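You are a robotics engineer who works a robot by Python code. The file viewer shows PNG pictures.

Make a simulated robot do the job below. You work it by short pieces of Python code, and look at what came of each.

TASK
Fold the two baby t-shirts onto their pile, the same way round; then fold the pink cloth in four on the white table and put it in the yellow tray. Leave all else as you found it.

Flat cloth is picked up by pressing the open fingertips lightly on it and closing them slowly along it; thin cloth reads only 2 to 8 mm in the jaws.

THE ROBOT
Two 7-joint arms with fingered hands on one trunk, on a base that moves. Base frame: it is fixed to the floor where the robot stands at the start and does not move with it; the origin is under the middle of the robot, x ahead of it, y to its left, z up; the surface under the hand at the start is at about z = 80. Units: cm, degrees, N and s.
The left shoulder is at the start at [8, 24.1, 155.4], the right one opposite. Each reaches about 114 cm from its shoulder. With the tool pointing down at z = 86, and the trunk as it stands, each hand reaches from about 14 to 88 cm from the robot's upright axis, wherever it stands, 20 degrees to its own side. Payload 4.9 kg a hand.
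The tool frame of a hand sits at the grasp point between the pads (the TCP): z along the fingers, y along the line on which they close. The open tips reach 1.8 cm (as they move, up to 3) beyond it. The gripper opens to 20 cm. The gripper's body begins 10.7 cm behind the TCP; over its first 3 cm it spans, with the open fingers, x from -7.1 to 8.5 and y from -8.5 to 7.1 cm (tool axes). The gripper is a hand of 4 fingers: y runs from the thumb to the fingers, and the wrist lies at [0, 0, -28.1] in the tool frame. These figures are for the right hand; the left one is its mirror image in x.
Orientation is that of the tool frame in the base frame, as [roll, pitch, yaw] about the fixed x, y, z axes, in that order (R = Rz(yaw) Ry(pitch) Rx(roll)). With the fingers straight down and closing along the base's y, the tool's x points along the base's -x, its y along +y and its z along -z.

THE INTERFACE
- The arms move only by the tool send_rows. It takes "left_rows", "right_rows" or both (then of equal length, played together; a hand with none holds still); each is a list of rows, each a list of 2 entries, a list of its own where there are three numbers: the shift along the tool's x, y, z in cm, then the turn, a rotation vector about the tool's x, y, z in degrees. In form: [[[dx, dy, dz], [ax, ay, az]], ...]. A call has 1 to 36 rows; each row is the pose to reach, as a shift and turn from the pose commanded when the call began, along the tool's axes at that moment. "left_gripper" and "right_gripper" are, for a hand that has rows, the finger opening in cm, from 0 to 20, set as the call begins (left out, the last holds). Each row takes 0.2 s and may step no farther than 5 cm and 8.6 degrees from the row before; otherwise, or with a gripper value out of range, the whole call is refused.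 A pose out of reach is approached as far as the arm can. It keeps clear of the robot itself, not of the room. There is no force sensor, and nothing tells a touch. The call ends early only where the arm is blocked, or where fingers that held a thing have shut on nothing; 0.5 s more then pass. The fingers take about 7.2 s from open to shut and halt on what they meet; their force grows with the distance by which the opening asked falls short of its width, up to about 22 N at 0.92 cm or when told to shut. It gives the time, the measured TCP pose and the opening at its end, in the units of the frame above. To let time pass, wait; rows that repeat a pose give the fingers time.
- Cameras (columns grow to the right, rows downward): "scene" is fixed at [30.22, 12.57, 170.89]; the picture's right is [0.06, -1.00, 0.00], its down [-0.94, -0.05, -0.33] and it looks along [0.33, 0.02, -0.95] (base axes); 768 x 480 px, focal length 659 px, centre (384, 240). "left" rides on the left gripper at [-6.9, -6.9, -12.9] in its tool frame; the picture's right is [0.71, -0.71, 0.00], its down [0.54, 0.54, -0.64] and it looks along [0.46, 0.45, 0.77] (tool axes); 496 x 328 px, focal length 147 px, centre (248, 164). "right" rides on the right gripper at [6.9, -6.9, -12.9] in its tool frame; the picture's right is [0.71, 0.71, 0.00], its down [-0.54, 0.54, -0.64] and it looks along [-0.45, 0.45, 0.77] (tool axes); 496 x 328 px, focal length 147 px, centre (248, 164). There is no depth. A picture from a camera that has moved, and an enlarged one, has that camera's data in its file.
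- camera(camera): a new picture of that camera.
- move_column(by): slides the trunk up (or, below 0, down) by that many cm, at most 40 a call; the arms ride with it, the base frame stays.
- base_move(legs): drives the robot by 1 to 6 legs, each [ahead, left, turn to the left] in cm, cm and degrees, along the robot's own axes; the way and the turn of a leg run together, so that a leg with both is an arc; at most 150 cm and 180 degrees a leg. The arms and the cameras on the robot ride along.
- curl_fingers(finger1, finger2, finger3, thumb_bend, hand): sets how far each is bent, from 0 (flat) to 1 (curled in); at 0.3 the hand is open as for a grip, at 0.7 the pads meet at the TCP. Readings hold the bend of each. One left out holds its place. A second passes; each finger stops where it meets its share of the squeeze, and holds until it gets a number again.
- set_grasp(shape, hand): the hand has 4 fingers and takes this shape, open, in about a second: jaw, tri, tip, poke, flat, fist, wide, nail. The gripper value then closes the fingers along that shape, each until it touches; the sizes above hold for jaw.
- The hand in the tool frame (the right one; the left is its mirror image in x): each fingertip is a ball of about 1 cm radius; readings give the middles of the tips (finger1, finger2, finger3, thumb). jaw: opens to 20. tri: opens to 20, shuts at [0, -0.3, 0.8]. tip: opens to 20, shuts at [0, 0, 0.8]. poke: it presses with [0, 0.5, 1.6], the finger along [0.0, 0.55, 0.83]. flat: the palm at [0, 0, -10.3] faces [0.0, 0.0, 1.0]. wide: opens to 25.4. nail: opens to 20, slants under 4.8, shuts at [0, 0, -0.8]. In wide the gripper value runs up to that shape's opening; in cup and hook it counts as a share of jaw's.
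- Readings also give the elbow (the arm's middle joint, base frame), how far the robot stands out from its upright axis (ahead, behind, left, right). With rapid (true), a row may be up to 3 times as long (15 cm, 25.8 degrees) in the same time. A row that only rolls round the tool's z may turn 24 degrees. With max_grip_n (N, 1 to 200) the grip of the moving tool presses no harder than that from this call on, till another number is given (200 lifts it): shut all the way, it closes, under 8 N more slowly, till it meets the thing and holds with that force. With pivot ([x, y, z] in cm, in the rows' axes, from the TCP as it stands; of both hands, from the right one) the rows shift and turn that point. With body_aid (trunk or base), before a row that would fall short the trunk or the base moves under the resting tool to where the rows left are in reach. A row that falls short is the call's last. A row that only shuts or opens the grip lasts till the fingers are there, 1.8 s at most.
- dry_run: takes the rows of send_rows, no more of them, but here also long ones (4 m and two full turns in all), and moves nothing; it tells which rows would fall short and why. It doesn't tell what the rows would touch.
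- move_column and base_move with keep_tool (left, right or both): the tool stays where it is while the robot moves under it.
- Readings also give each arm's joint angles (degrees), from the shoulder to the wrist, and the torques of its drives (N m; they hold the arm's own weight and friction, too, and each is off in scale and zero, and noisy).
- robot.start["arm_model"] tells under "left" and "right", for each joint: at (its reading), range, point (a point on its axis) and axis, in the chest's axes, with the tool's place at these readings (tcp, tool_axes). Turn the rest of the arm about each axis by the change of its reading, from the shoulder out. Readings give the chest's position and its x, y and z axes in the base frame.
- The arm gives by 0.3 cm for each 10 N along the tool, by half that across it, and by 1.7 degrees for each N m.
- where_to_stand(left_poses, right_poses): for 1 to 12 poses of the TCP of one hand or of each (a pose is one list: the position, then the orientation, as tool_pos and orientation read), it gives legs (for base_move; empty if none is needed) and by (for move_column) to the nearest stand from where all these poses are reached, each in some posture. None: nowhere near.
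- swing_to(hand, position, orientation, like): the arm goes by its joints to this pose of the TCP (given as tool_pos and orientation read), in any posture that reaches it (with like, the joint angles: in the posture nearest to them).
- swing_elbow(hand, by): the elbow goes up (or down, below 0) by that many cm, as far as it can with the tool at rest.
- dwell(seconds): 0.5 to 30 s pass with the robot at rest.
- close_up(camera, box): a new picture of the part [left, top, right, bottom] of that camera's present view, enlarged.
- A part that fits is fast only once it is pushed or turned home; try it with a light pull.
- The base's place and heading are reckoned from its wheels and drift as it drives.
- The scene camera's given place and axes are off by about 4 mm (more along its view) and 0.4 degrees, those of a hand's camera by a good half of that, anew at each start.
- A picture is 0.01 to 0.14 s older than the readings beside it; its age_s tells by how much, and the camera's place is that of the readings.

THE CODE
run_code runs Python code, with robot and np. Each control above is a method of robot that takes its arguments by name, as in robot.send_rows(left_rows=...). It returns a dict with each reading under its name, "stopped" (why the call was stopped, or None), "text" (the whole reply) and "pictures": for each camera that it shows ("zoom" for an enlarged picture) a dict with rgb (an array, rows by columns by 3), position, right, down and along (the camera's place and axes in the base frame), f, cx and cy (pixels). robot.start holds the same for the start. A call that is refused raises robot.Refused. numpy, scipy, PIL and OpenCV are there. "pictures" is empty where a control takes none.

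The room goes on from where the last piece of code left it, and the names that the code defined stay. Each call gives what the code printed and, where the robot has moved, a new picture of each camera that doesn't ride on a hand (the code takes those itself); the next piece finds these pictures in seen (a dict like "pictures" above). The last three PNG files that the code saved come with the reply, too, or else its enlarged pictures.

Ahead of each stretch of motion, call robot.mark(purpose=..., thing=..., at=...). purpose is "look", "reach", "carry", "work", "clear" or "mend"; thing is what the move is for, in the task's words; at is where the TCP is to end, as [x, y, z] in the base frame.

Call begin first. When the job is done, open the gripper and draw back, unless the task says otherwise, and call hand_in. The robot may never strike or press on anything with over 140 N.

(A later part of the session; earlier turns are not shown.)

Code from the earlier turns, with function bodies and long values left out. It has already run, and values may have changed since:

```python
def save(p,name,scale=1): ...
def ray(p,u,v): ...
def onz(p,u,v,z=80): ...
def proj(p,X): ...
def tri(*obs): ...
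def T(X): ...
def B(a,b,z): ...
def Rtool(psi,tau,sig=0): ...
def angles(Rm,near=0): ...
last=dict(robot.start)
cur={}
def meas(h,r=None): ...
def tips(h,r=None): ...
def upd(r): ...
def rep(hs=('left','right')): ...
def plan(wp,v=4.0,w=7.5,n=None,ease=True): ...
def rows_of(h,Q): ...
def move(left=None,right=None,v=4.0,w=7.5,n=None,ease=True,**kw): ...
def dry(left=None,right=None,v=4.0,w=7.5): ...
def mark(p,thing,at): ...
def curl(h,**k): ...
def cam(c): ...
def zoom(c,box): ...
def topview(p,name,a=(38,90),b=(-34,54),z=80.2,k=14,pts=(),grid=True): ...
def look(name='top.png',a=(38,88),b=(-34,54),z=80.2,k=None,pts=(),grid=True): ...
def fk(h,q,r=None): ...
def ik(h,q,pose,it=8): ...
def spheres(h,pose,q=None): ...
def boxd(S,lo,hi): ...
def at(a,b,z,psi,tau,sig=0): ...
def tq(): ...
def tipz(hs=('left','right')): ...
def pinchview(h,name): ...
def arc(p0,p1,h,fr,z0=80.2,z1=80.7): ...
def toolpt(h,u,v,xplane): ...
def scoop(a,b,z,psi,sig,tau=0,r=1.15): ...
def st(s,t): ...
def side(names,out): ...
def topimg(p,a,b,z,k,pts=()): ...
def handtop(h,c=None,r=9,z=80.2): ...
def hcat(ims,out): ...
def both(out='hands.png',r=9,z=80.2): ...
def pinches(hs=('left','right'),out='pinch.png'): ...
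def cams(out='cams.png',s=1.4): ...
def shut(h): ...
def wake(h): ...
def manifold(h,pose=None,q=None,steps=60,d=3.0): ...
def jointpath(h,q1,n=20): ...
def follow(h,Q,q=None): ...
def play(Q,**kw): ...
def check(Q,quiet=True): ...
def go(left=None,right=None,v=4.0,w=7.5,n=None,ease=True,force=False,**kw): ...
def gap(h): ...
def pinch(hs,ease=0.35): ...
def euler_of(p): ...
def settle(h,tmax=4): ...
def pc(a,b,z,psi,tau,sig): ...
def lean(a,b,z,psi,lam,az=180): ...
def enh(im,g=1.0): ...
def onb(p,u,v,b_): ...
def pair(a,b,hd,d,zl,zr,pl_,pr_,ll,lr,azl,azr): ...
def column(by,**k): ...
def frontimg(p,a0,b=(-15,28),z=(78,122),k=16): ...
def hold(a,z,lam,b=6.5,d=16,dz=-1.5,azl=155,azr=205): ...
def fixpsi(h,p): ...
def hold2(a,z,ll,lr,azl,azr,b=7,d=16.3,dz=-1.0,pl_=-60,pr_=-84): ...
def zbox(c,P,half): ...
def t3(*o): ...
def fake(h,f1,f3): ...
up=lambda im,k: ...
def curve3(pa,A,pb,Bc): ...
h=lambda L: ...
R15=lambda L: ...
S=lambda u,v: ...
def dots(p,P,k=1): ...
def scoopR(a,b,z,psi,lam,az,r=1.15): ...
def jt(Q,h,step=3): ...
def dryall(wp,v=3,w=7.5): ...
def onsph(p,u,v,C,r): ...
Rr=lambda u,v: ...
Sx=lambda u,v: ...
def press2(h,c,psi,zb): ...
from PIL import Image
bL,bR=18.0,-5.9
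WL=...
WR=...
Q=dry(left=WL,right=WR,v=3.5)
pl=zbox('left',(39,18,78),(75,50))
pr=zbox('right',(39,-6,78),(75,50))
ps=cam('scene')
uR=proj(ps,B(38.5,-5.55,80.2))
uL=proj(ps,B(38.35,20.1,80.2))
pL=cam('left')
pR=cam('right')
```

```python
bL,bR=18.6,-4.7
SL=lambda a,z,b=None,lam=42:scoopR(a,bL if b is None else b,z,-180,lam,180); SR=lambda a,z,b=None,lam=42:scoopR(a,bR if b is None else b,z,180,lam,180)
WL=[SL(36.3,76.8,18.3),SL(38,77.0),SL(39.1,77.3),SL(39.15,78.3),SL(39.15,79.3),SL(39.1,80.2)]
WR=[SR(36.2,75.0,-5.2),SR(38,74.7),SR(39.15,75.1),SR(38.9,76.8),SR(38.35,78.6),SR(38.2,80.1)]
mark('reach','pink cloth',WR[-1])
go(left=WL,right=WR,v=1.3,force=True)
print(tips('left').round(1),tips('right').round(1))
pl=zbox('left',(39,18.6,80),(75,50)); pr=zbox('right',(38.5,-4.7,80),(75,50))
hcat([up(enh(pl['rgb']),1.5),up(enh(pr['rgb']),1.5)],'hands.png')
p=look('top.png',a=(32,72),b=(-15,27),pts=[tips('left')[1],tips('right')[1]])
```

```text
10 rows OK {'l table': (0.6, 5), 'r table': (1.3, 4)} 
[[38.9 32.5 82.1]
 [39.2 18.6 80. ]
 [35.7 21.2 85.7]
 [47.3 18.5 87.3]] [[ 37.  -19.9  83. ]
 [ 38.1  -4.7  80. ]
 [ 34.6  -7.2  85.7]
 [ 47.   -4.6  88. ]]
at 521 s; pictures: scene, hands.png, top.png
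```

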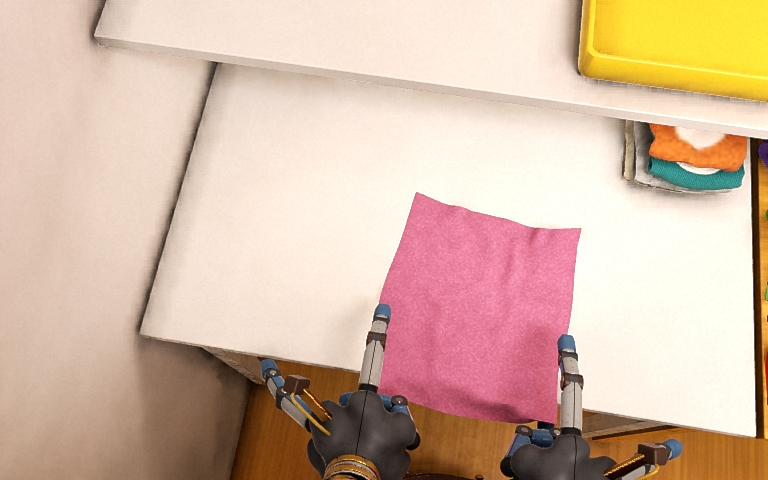

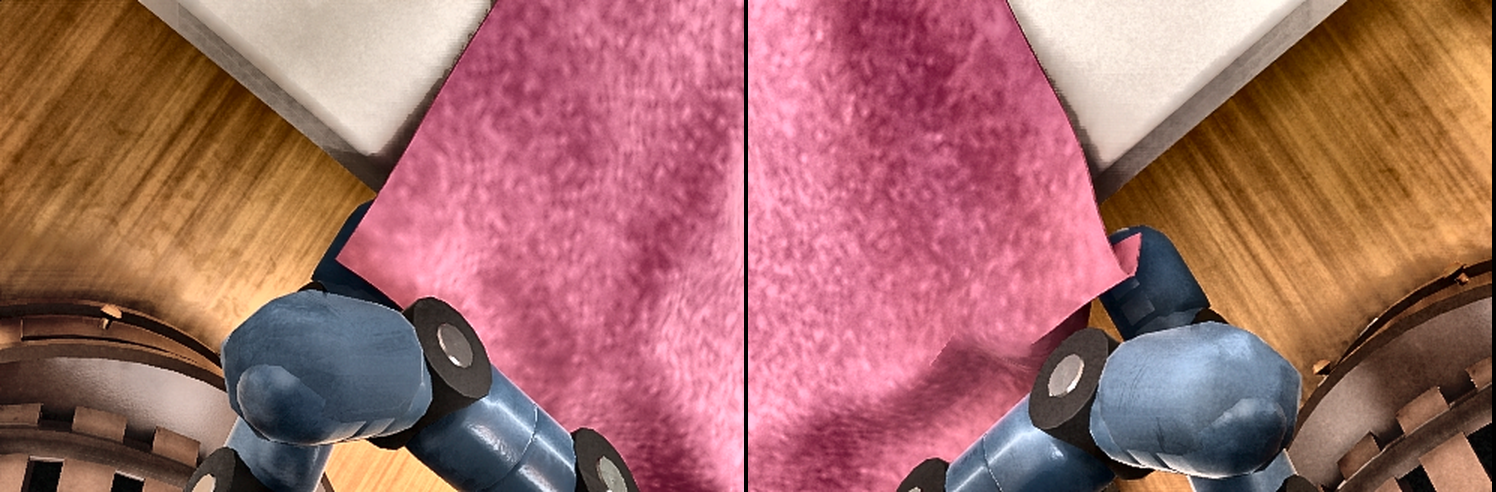

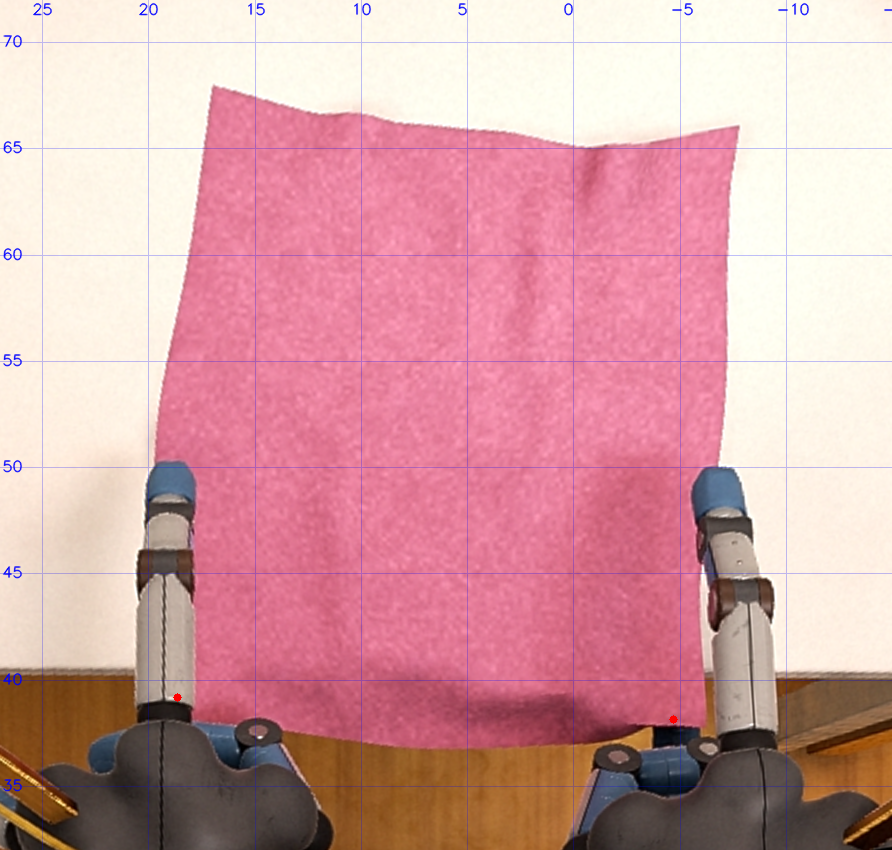

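```python
z1=zbox('scene',(38.5,-4,81),(48,30)); z2=zbox('right',(38.2,-4.7,81),(42,28)); z3=cam('left')
hcat([enh(z1['rgb']),up(enh(z2['rgb']),1.4)],'hands.png'); print(z1['rgb'].shape, proj(z3,B(38.2,-4.7,81)))
z4=zbox('left',(38.2,-4.7,81),(42,28)); Image.fromarray(up(enh(z4['rgb']),1.5)).save('l.png')
```

```text
(480, 768, 3) [333.   233.95]
at 521 s; pictures: hands.png, l.png
```

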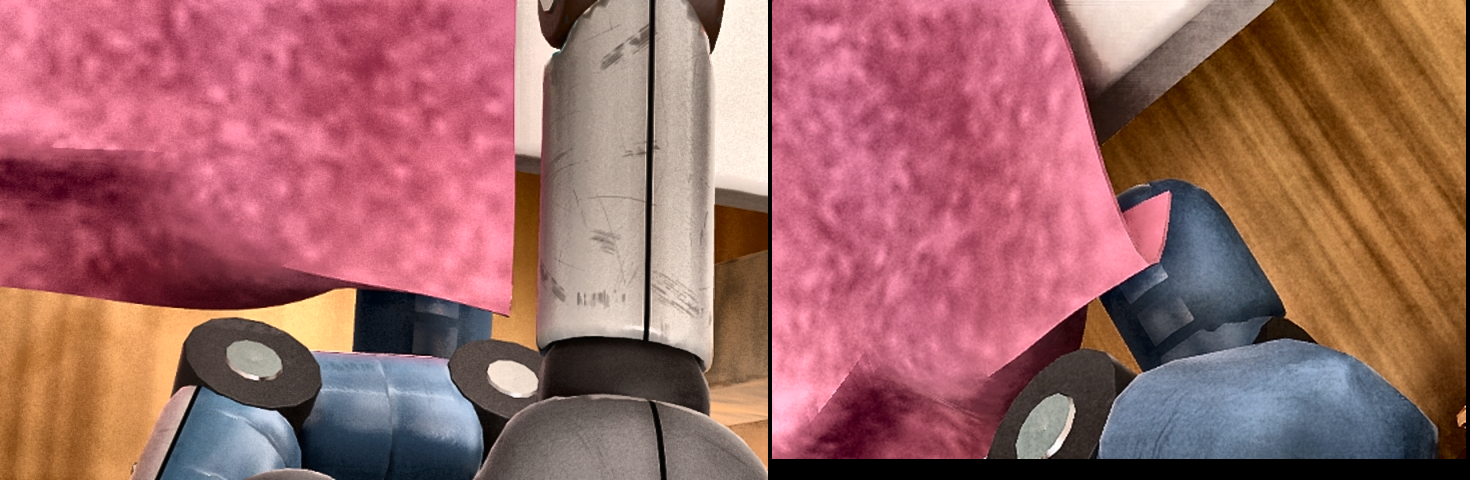

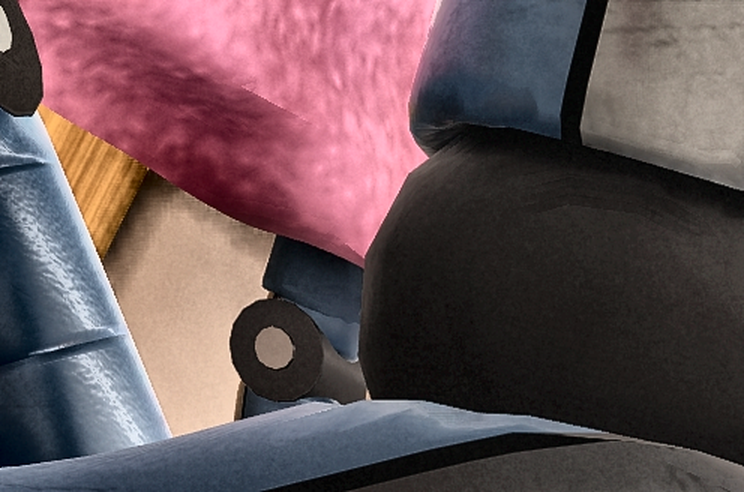

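```python
curl('right',finger2=0.70,thumb_bend=0.72); curl('left',finger2=0.70,thumb_bend=0.72)
settle('left'); settle('right')
for hh in('left','right'): print(hh,gap(hh),last[hh+'_bend'])
pl=zbox('left',(39,18.6,80),(75,50)); pr=zbox('right',(38.5,-4.7,80),(75,50))
hcat([up(enh(pl['rgb']),1.5),up(enh(pr['rgb']),1.5)],'hands.png')
```

```text
left gap -0.16 [0.07, 0.69, 1.0, 0.72] [[0.02, 1.18, 0.88], [-0.05, -0.65, 0.69]]
right gap -0.04 [0.0, 0.69, 1.0, 0.72] [[0.01, 1.22, 0.84], [-0.01, -0.72, 0.59]]
left -0.15883189252040686 [0.07, 0.69, 1.0, 0.72]
right -0.043855833533740674 [0.0, 0.69, 1.0, 0.72]
at 525 s; pictures: scene, hands.png
```

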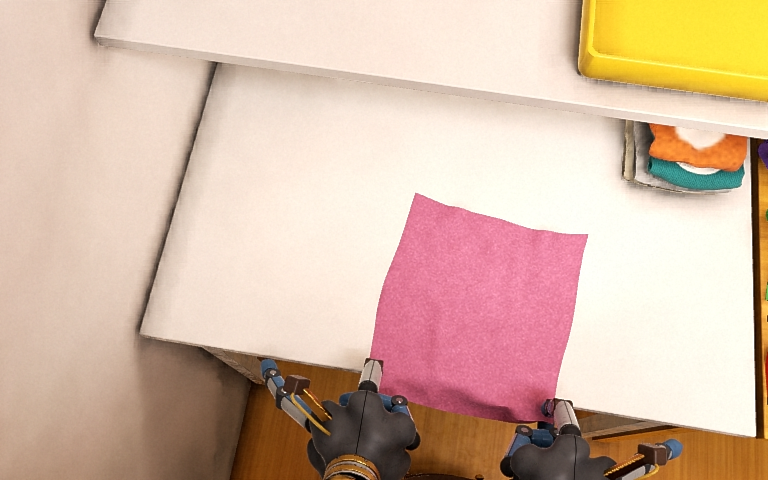

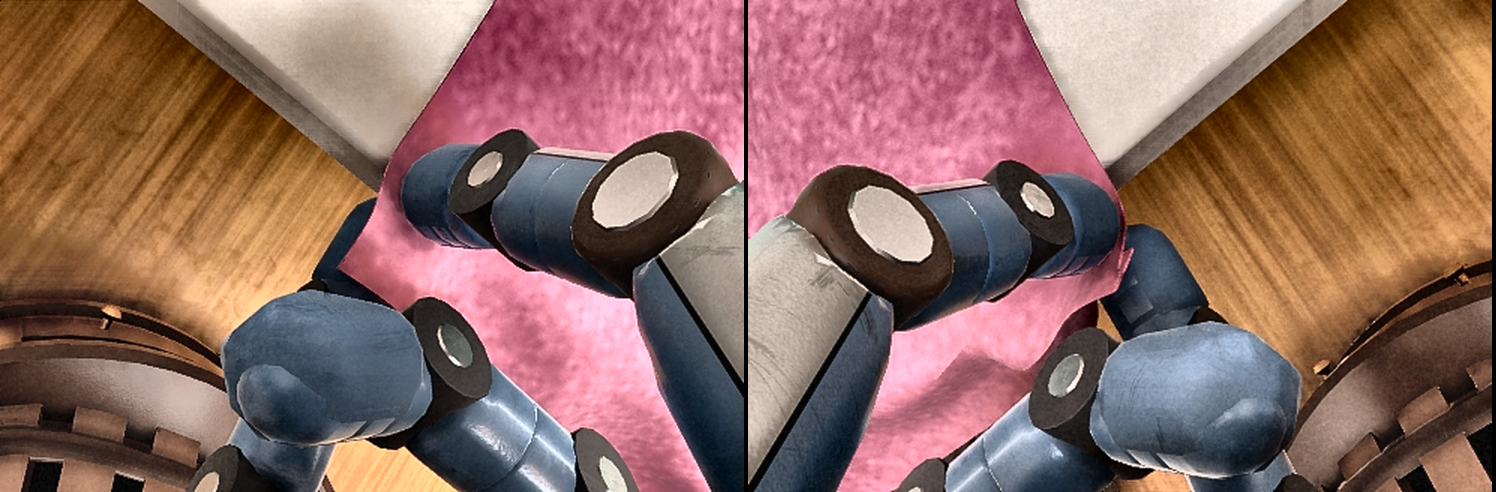

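```python
P0={'left':np.array([39.9,18.6]),'right':np.array([39.0,-4.7])}; P1={'left':np.array([65.9,16.0]),'right':np.array([62.8,-7.1])}
def arcp(hh,th,H=11.5,z0=81.0,lam=None):
    M=(P0[hh]+P1[hh])/2; t=np.radians(th); q=M+(P0[hh]-M)*np.cos(t)
    return lean(q[0],q[1],z0+H*np.sin(t),-180 if hh=='left' else 180,42-16*th/180 if lam is None else lam,180)
ths=[15,35,60,85,105]
WL=[arcp('left',t) for t in ths]; WR=[arcp('right',t,H=11) for t in ths]
Q=dry(left=WL+[arcp('left',t) for t in(135,160,175)],right=WR+[arcp('right',t,H=11) for t in(135,160,175)],v=2); check(Q,False)
mark('work','pink cloth',WR[-1])
go(left=WL,right=WR,v=1.8,force=True)
for hh in('left','right'): print(hh,gap(hh),last[hh+'_bend'])
pl=cam('left'); pr=cam('right')
hcat([up(enh(pl['rgb']),1.5),up(enh(pr['rgb']),1.5)],'hands.png')
p=look('top.png',a=(38,76),b=(-18,27))
```

```text
21 rows: every row is in reach
left fingertips at the last pose, as now bent (base frame): [[67.8, 23.0, 83.5], [66.1, 9.2, 81.2], [64.6, 12.0, 87.7], [67.6, 9.1, 82.4]]
right fingertips at the last pose, as now bent (base frame): [[58.9, -28.4, 84.5], [60.6, -13.2, 81.2], [58.5, -15.6, 87.7], [62.2, -13.4, 82.4]]
21 rows OK {'l shelf': (5.7, 15), 'l wall': (13.8, 3), 'l table': (2.3, 0), 'l ik': (-0.0, 20), 'l lim': (2.5, 20), 'r shelf': (7.6, 15), 'r wall': (31.6, 20), 'r table': (3.2, 20), 'r ik': (-0.0, 20), 'r lim': (15.0, 18), 'arms': (8.1, 0)} {'left': [-29.0, 4.0, 14.0, 87.0, -6.0, -65.0, -169.0], 'right': [-5.0, -3.0, -10.0, 95.0, -11.0, -67.0, -157.0]}
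15 rows OK {'l table': (2.2, 0)} 
left -0.1450067385567173 [0.07, 0.68, 1.0, 0.71]
right -0.08913632092710011 [0.0, 0.68, 1.0, 0.72]
at 533 s; pictures: scene, hands.png, top.png
```

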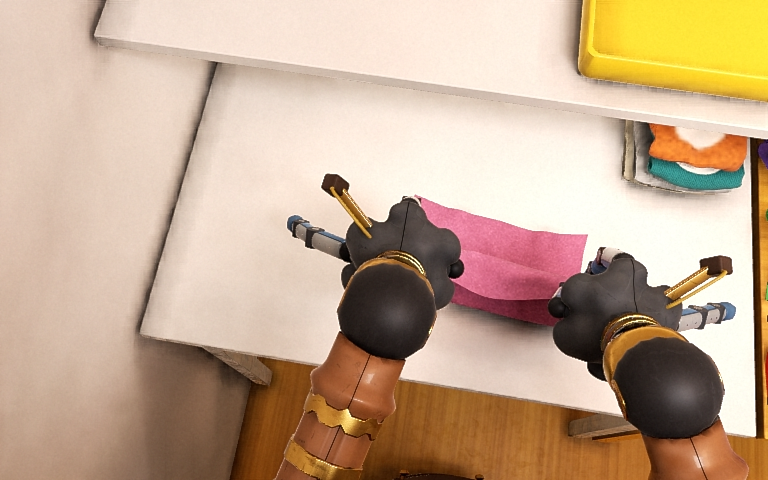

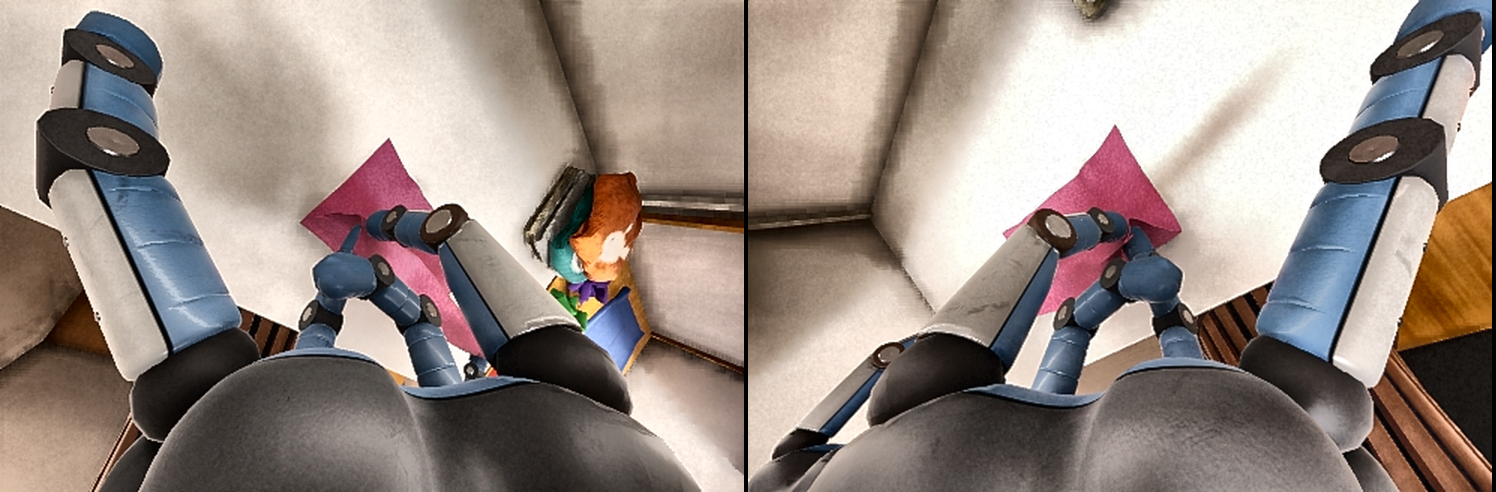

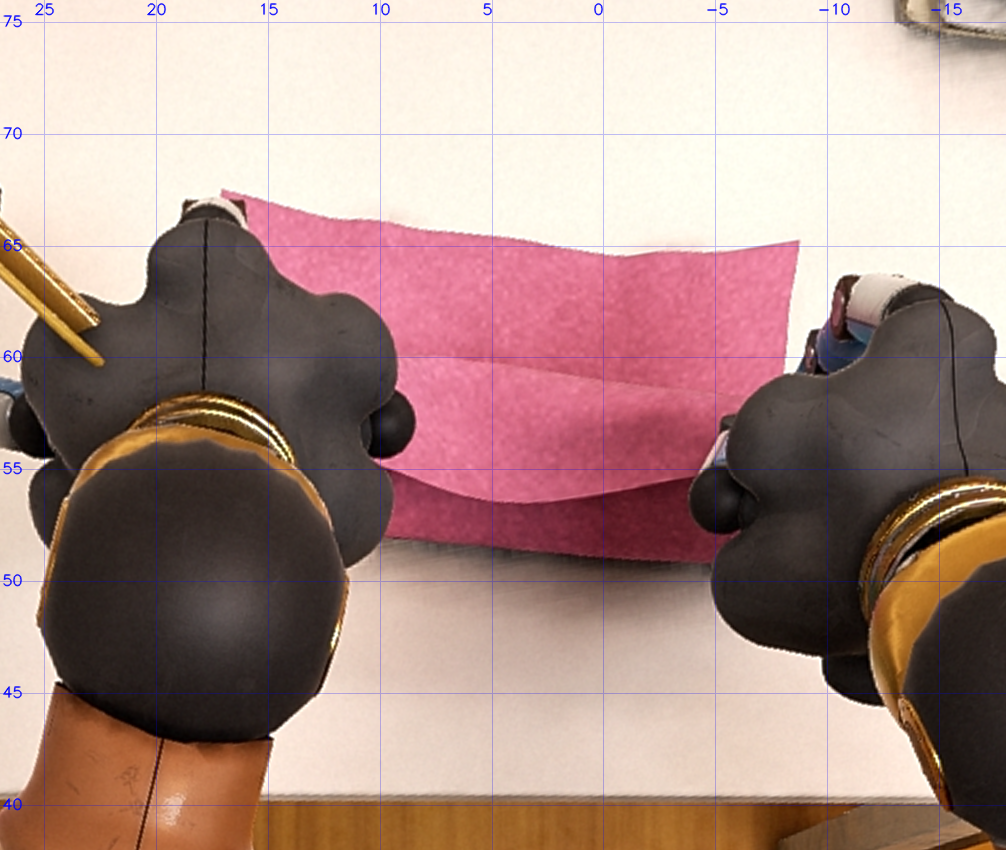

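```python
WL=[lean(58.5,17.2,91.0,-180,24),lean(61.3,16.9,88.6,-180,17)]
WR=[lean(56.0,-7.1,90.6,180,23),lean(58.7,-7.6,88.3,180,15)]
Q=dry(left=WL,right=WR,v=1.5,w=4); check(Q,False)
mark('work','pink cloth',WR[-1])
go(left=WL,right=WR,v=1.5,w=4)
for hh in('left','right'): print(hh,gap(hh),last[hh+'_bend'])
pl=zbox('left',(61,16,86),(90,60)); pr=zbox('right',(59,-7,86),(90,60))
hcat([up(enh(pl['rgb']),1.5),up(enh(pr['rgb']),1.5)],'hands.png')
p=look('top.png',a=(38,76),b=(-18,27))
```

```text
7 rows: every row is in reach
left fingertips at the last pose, as now bent (base frame): [[63.7, 24.4, 90.2], [61.6, 10.6, 87.9], [61.1, 13.3, 94.7], [63.1, 10.5, 88.9]]
right fingertips at the last pose, as now bent (base frame): [[55.3, -28.6, 91.0], [56.4, -13.3, 87.8], [55.7, -15.9, 94.5], [58.1, -13.5, 88.6]]
7 rows OK {'l shelf': (4.8, 4), 'l wall': (19.6, 0), 'l table': (9.2, 6), 'l ik': (-0.0, 6), 'l lim': (0.4, 6), 'r shelf': (6.2, 5), 'r wall': (33.0, 6), 'r table': (10.0, 6), 'r ik': (-0.0, 6), 'r lim': (11.8, 6), 'arms': (8.3, 0)} {'left': [-29.0, 4.0, 14.0, 99.0, -3.0, -86.0, -172.0], 'right': [-6.0, -2.0, -9.0, 105.0, -5.0, -89.0, -160.0]}
7 rows OK {'l lim': (0.4, 6)} 
left -0.14500673855671575 [0.07, 0.68, 1.0, 0.71]
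right -0.08913632092709811 [0.0, 0.68, 1.0, 0.72]
at 536 s; pictures: scene, hands.png, top.png
```

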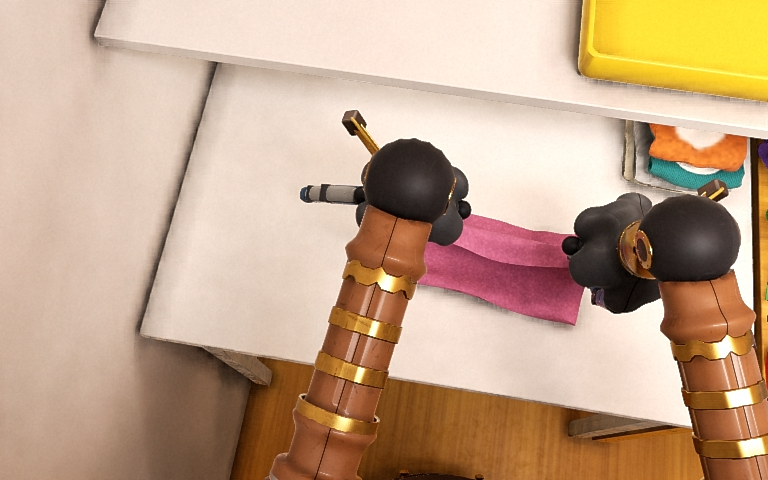

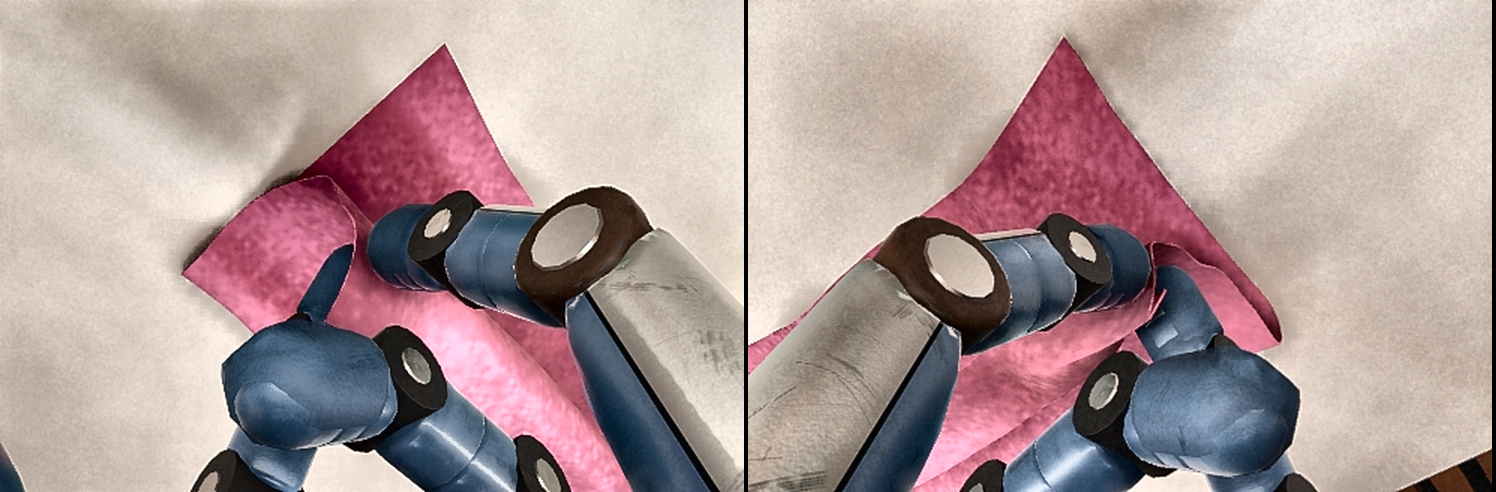

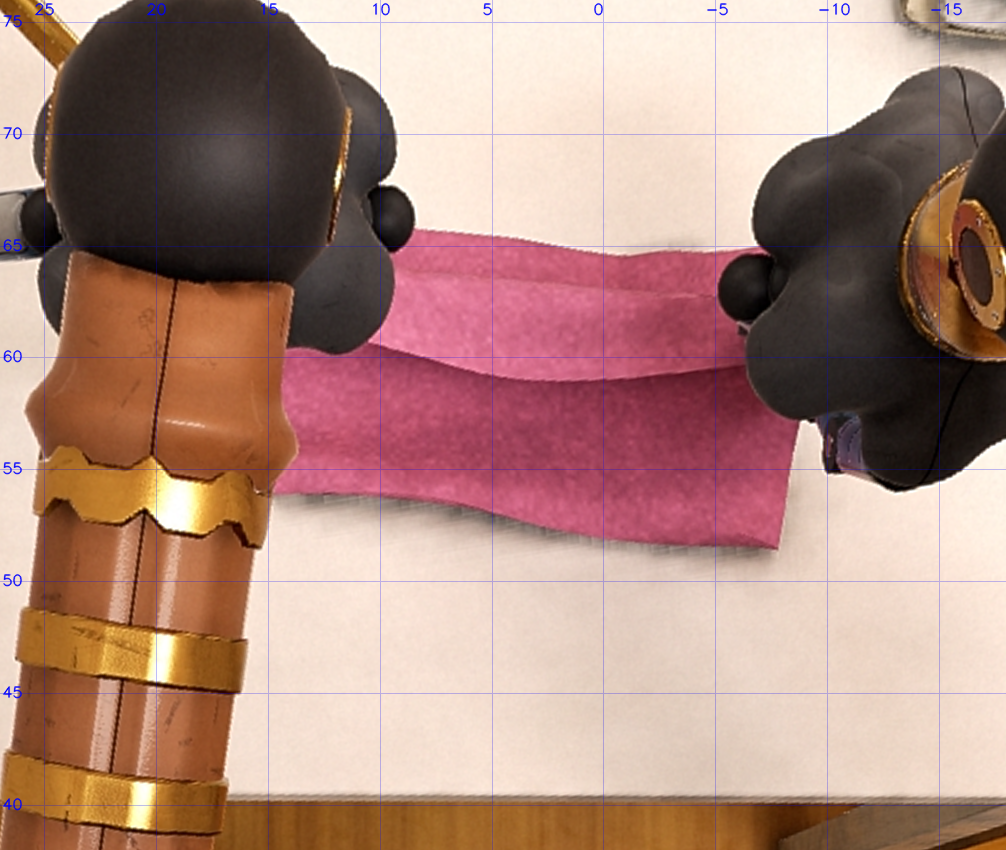

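```python
print(last['left_joint angles'],last['right_joint angles'])
WL=[lean(63.6,16.6,85.3,-178,16),lean(64.6,16.4,82.3,-178,16)]
WR=[lean(60.8,-7.9,85.2,179,11),lean(61.7,-8.1,82.3,178,10)]
Q=dry(left=WL,right=WR,v=1.5,w=4); check(Q,False)
```

```text
[-27.4, 3.1, 12.6, 99.8, -3.0, -85.7, -171.5] [-5.7, -2.3, -9.2, 105.9, -5.6, -89.5, -160.1]
7 rows: every row is in reach
left fingertips at the last pose, as now bent (base frame): [[66.4, 23.6, 83.7], [64.8, 9.7, 81.6], [64.4, 12.4, 88.4], [66.4, 9.6, 82.6]]
right fingertips at the last pose, as now bent (base frame): [[58.0, -29.3, 85.0], [59.3, -14.1, 81.9], [59.1, -16.7, 88.6], [61.1, -14.3, 82.5]]
7 rows OK {'l shelf': (4.5, 6), 'l wall': (20.8, 0), 'l table': (2.8, 6), 'l ik': (-0.0, 6), 'l lim': (0.7, 0), 'r shelf': (4.4, 6), 'r wall': (28.9, 6), 'r table': (3.9, 6), 'r ik': (-0.0, 6), 'r lim': (11.7, 1), 'arms': (9.4, 6)} {'left': [-27.0, 8.0, 14.0, 85.0, -4.0, -77.0, -170.0], 'right': [-5.0, 4.0, -8.0, 91.0, -3.0, -86.0, -160.0]}
at 537 s; pictures: scene
```

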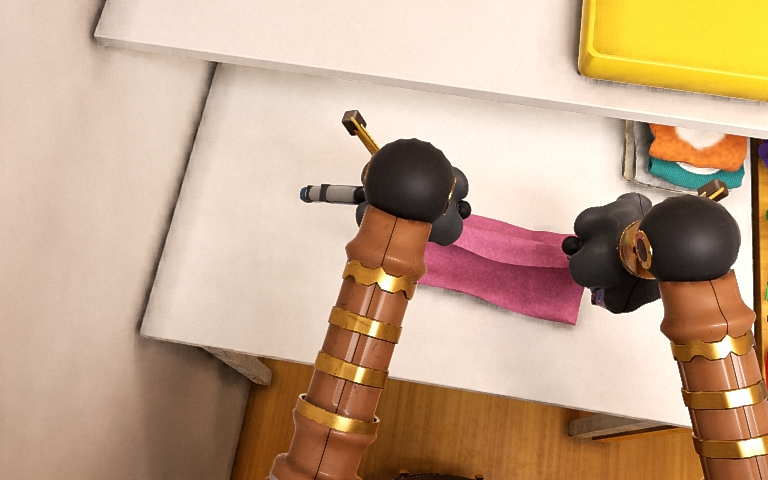

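```python
WL=[lean(63.6,16.5,85.3,-178,16),lean(64.6,16.3,82.3,-178,16)]
WR=[lean(60.8,-7.8,85.2,179,11),lean(61.7,-7.9,82.3,178,10)]
mark('work','pink cloth',WR[-1])
go(left=WL,right=WR,v=1.5,w=4)
pl=zbox('left',(63,16,82),(105,70)); pr=zbox('right',(60,-7,82),(105,70))
hcat([up(enh(pl['rgb']),1.5),up(enh(pr['rgb']),1.5)],'hands.png')
p=look('top.png',a=(38,76),b=(-18,27))
```

```text
7 rows OK {'l table': (2.8, 6), 'l lim': (0.8, 0)}
at 540 s; pictures: scene, hands.png, top.png
```

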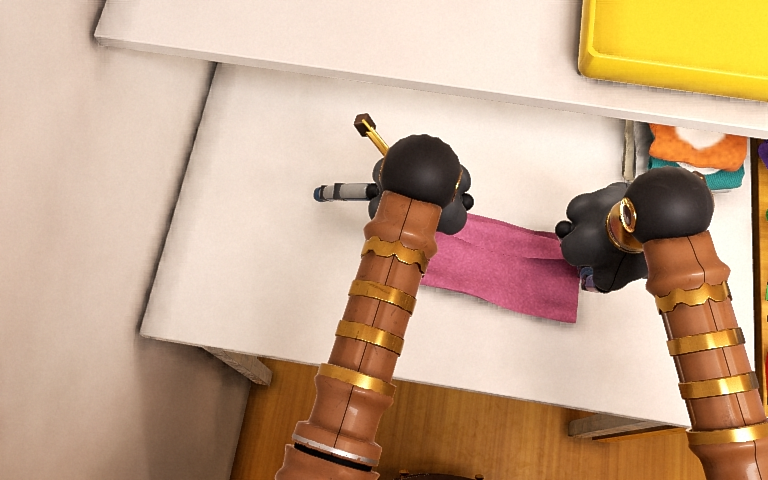

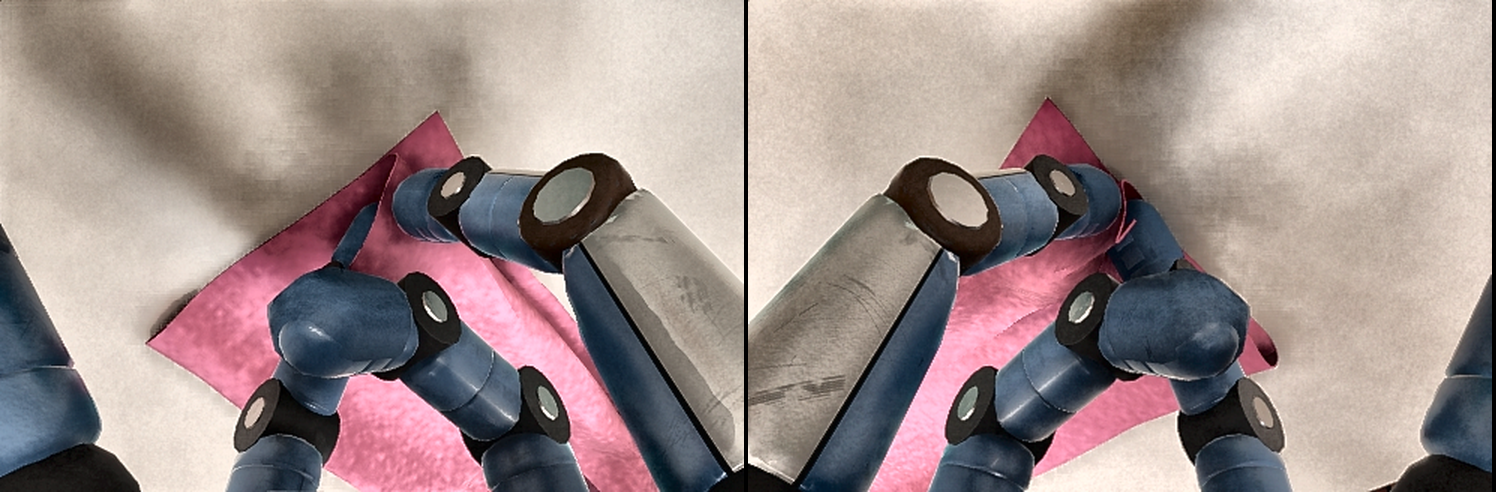

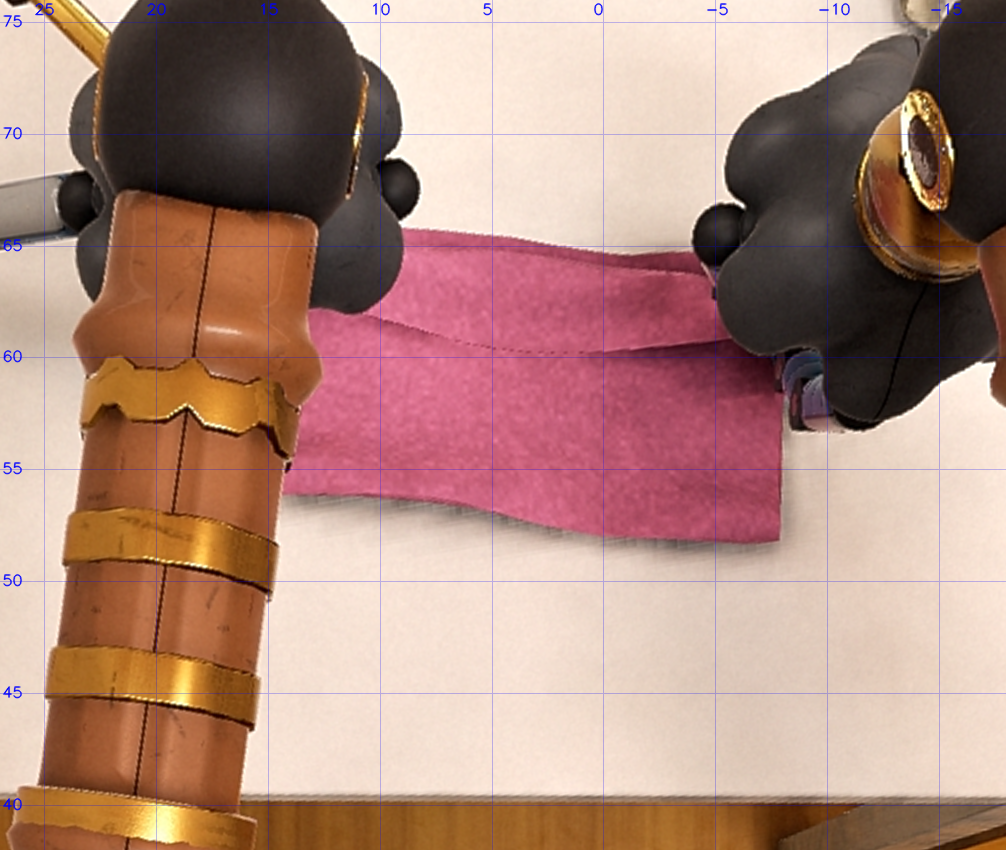

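```python
WL=[lean(61.6,16.6,88.0,-178,14),lean(57.9,17.1,91.3,-178,11),lean(55.0,17.3,91.3,-178,8)]
WR=[lean(58.8,-7.6,88.0,178,9),lean(55.2,-7.2,91.3,178,7),lean(52.5,-6.9,91.3,178,5)]
mark('mend','pink cloth',WR[-1])
go(left=WL,right=WR,v=1.8,w=4)
pl=zbox('left',(56,17,85),(105,70)); pr=zbox('right',(54,-7,85),(105,70))
hcat([up(enh(pl['rgb']),1.5),up(enh(pr['rgb']),1.5)],'hands.png')
p=look('top.png',a=(38,76),b=(-18,27))
```

```text
11 rows OK {'l shelf': (3.9, 7), 'l lim': (2.0, 0)}
at 544 s; pictures: scene, hands.png, top.png
```

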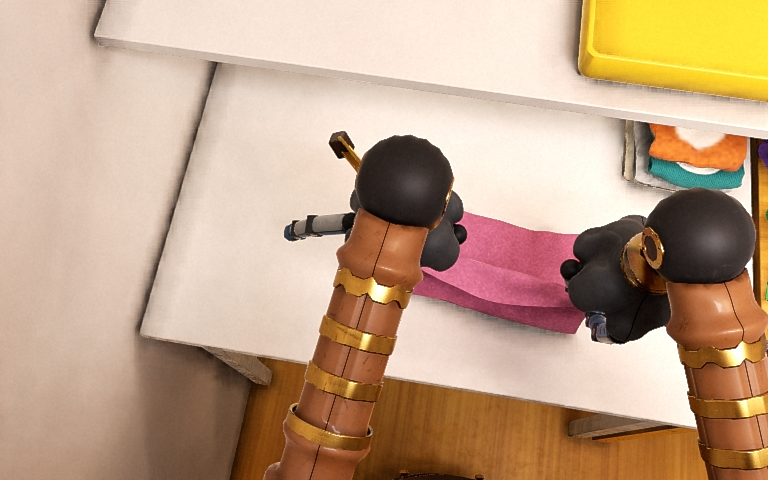

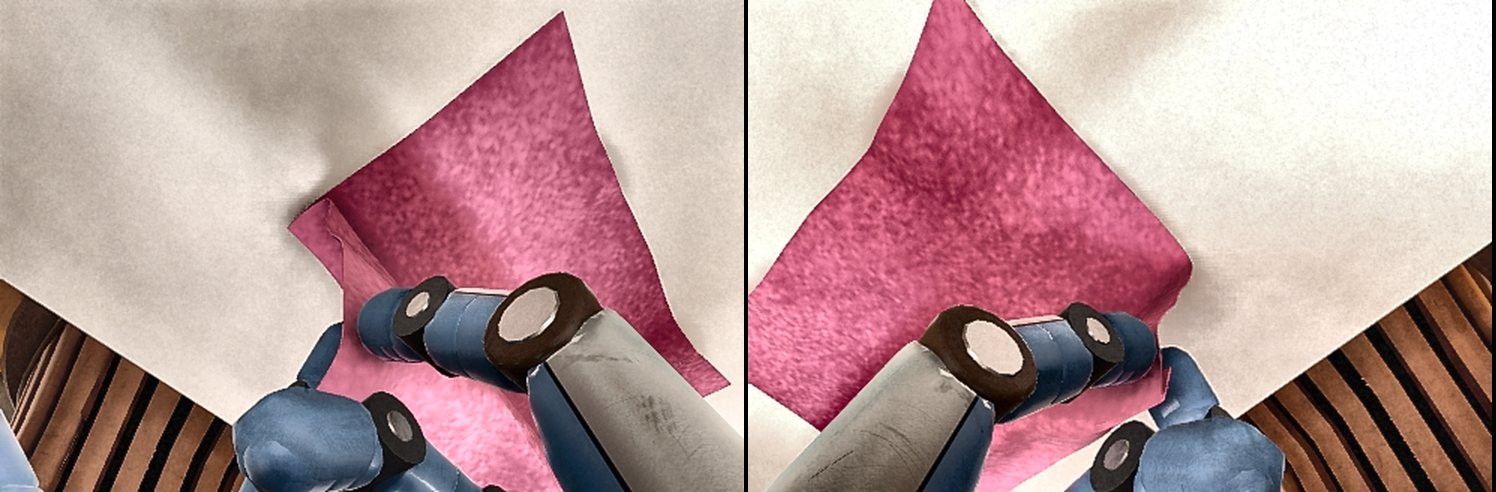

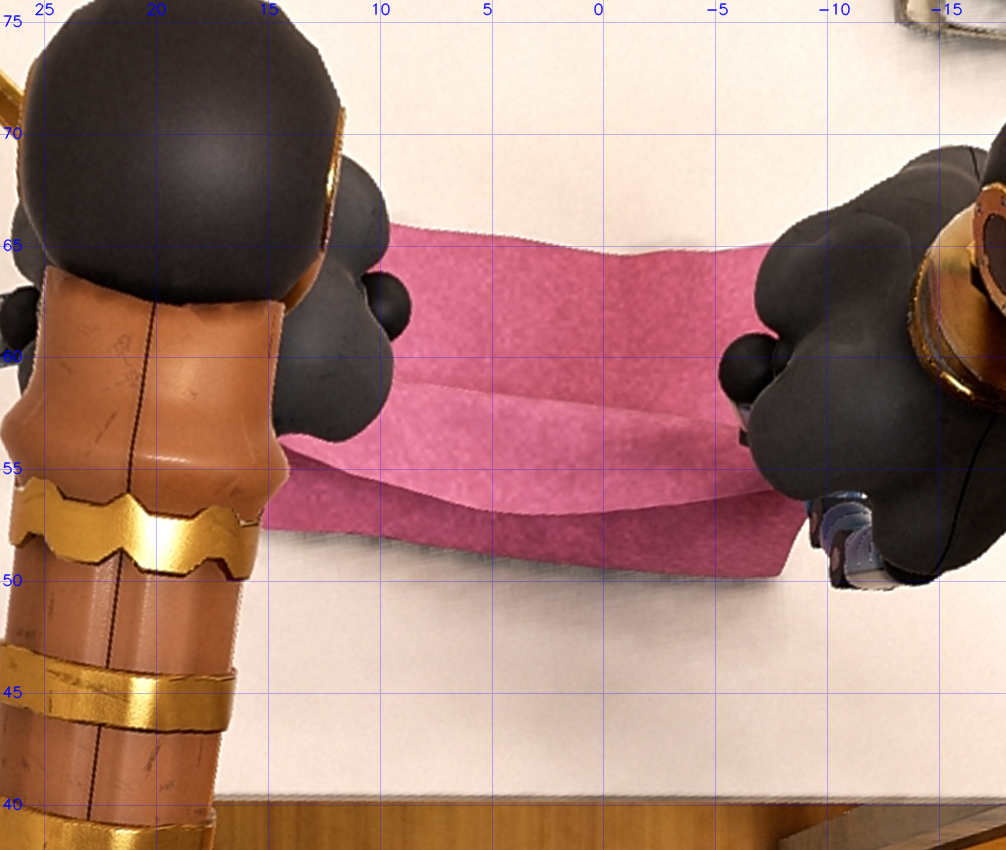

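```python
WL=[lean(58.4,16.9,88.2,-178,7),lean(60.7,16.6,85.2,-178,7),lean(61.8,16.5,82.3,-178,7)]
WR=[lean(55.7,-7.3,88.2,178,3),lean(58.0,-7.6,85.2,178,2),lean(59.0,-7.7,82.3,178,2)]
mark('work','pink cloth',WR[-1])
go(left=WL,right=WR,v=1.6,w=4)
pl=zbox('left',(60,16,82),(105,70)); pr=zbox('right',(58,-7,82),(105,70))
hcat([up(enh(pl['rgb']),1.5),up(enh(pr['rgb']),1.5)],'hands.png')
p=look('top.png',a=(38,76),b=(-18,27))
```

```text
10 rows OK {'l shelf': (2.8, 9), 'l table': (2.9, 9), 'l lim': (1.2, 9), 'r shelf': (3.1, 9)}
at 548 s; pictures: scene, hands.png, top.png
```

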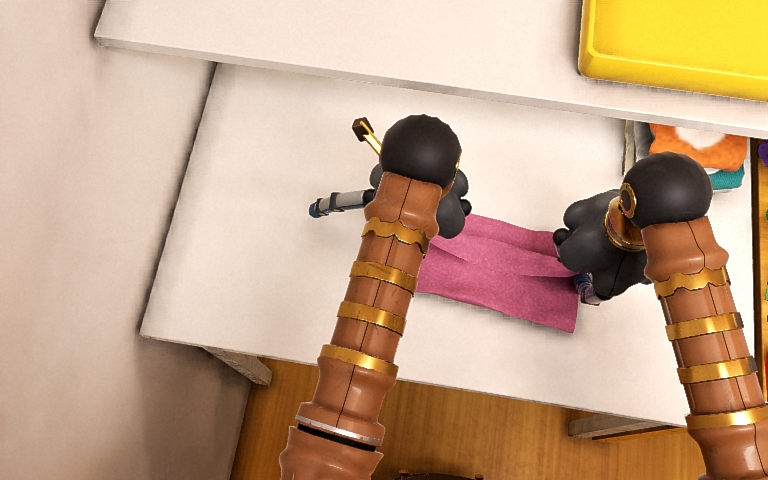

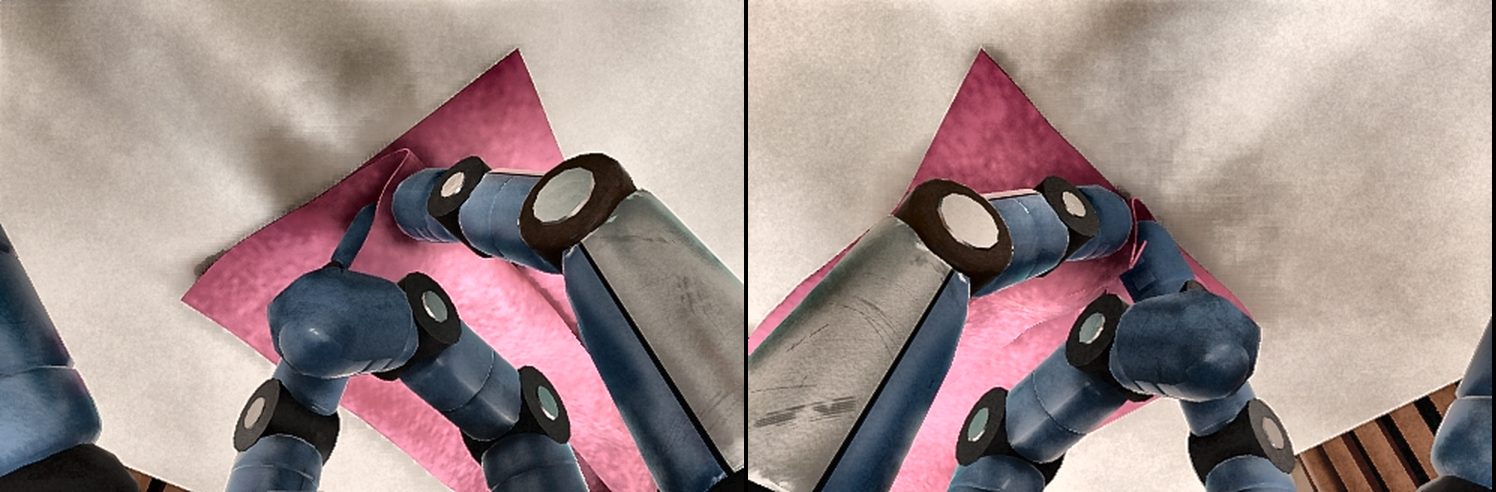

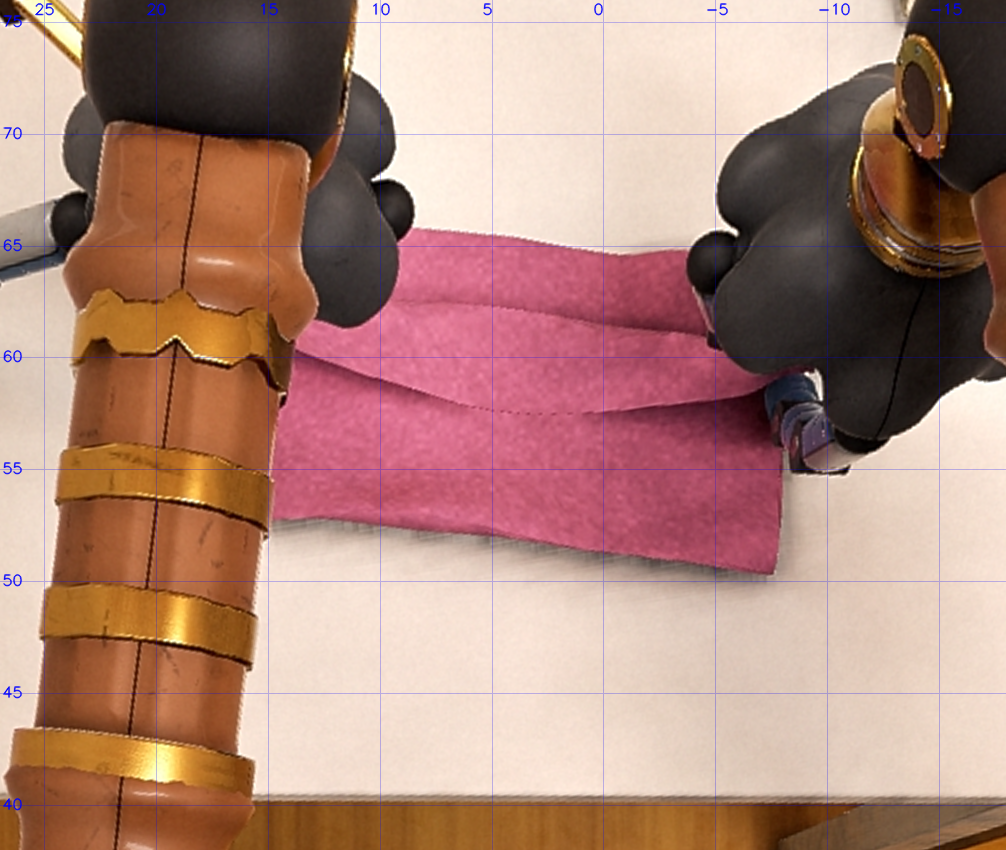

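```python
mark('clear','pink cloth',cur['right'])
curl('left',thumb_bend=0.38); curl('right',thumb_bend=0.38)
pl=zbox('left',(60,16,82),(105,70)); pr=zbox('right',(58,-7,82),(105,70))
hcat([up(enh(pl['rgb']),1.5),up(enh(pr['rgb']),1.5)],'hands.png')
p=look('top.png',a=(38,76),b=(-18,27)); print(last['left_bend'],last['right_bend'])
```

```text
[0.07, 0.7, 1.0, 0.4] [0.0, 0.7, 1.0, 0.37]
at 551 s; pictures: scene, hands.png, top.png
```

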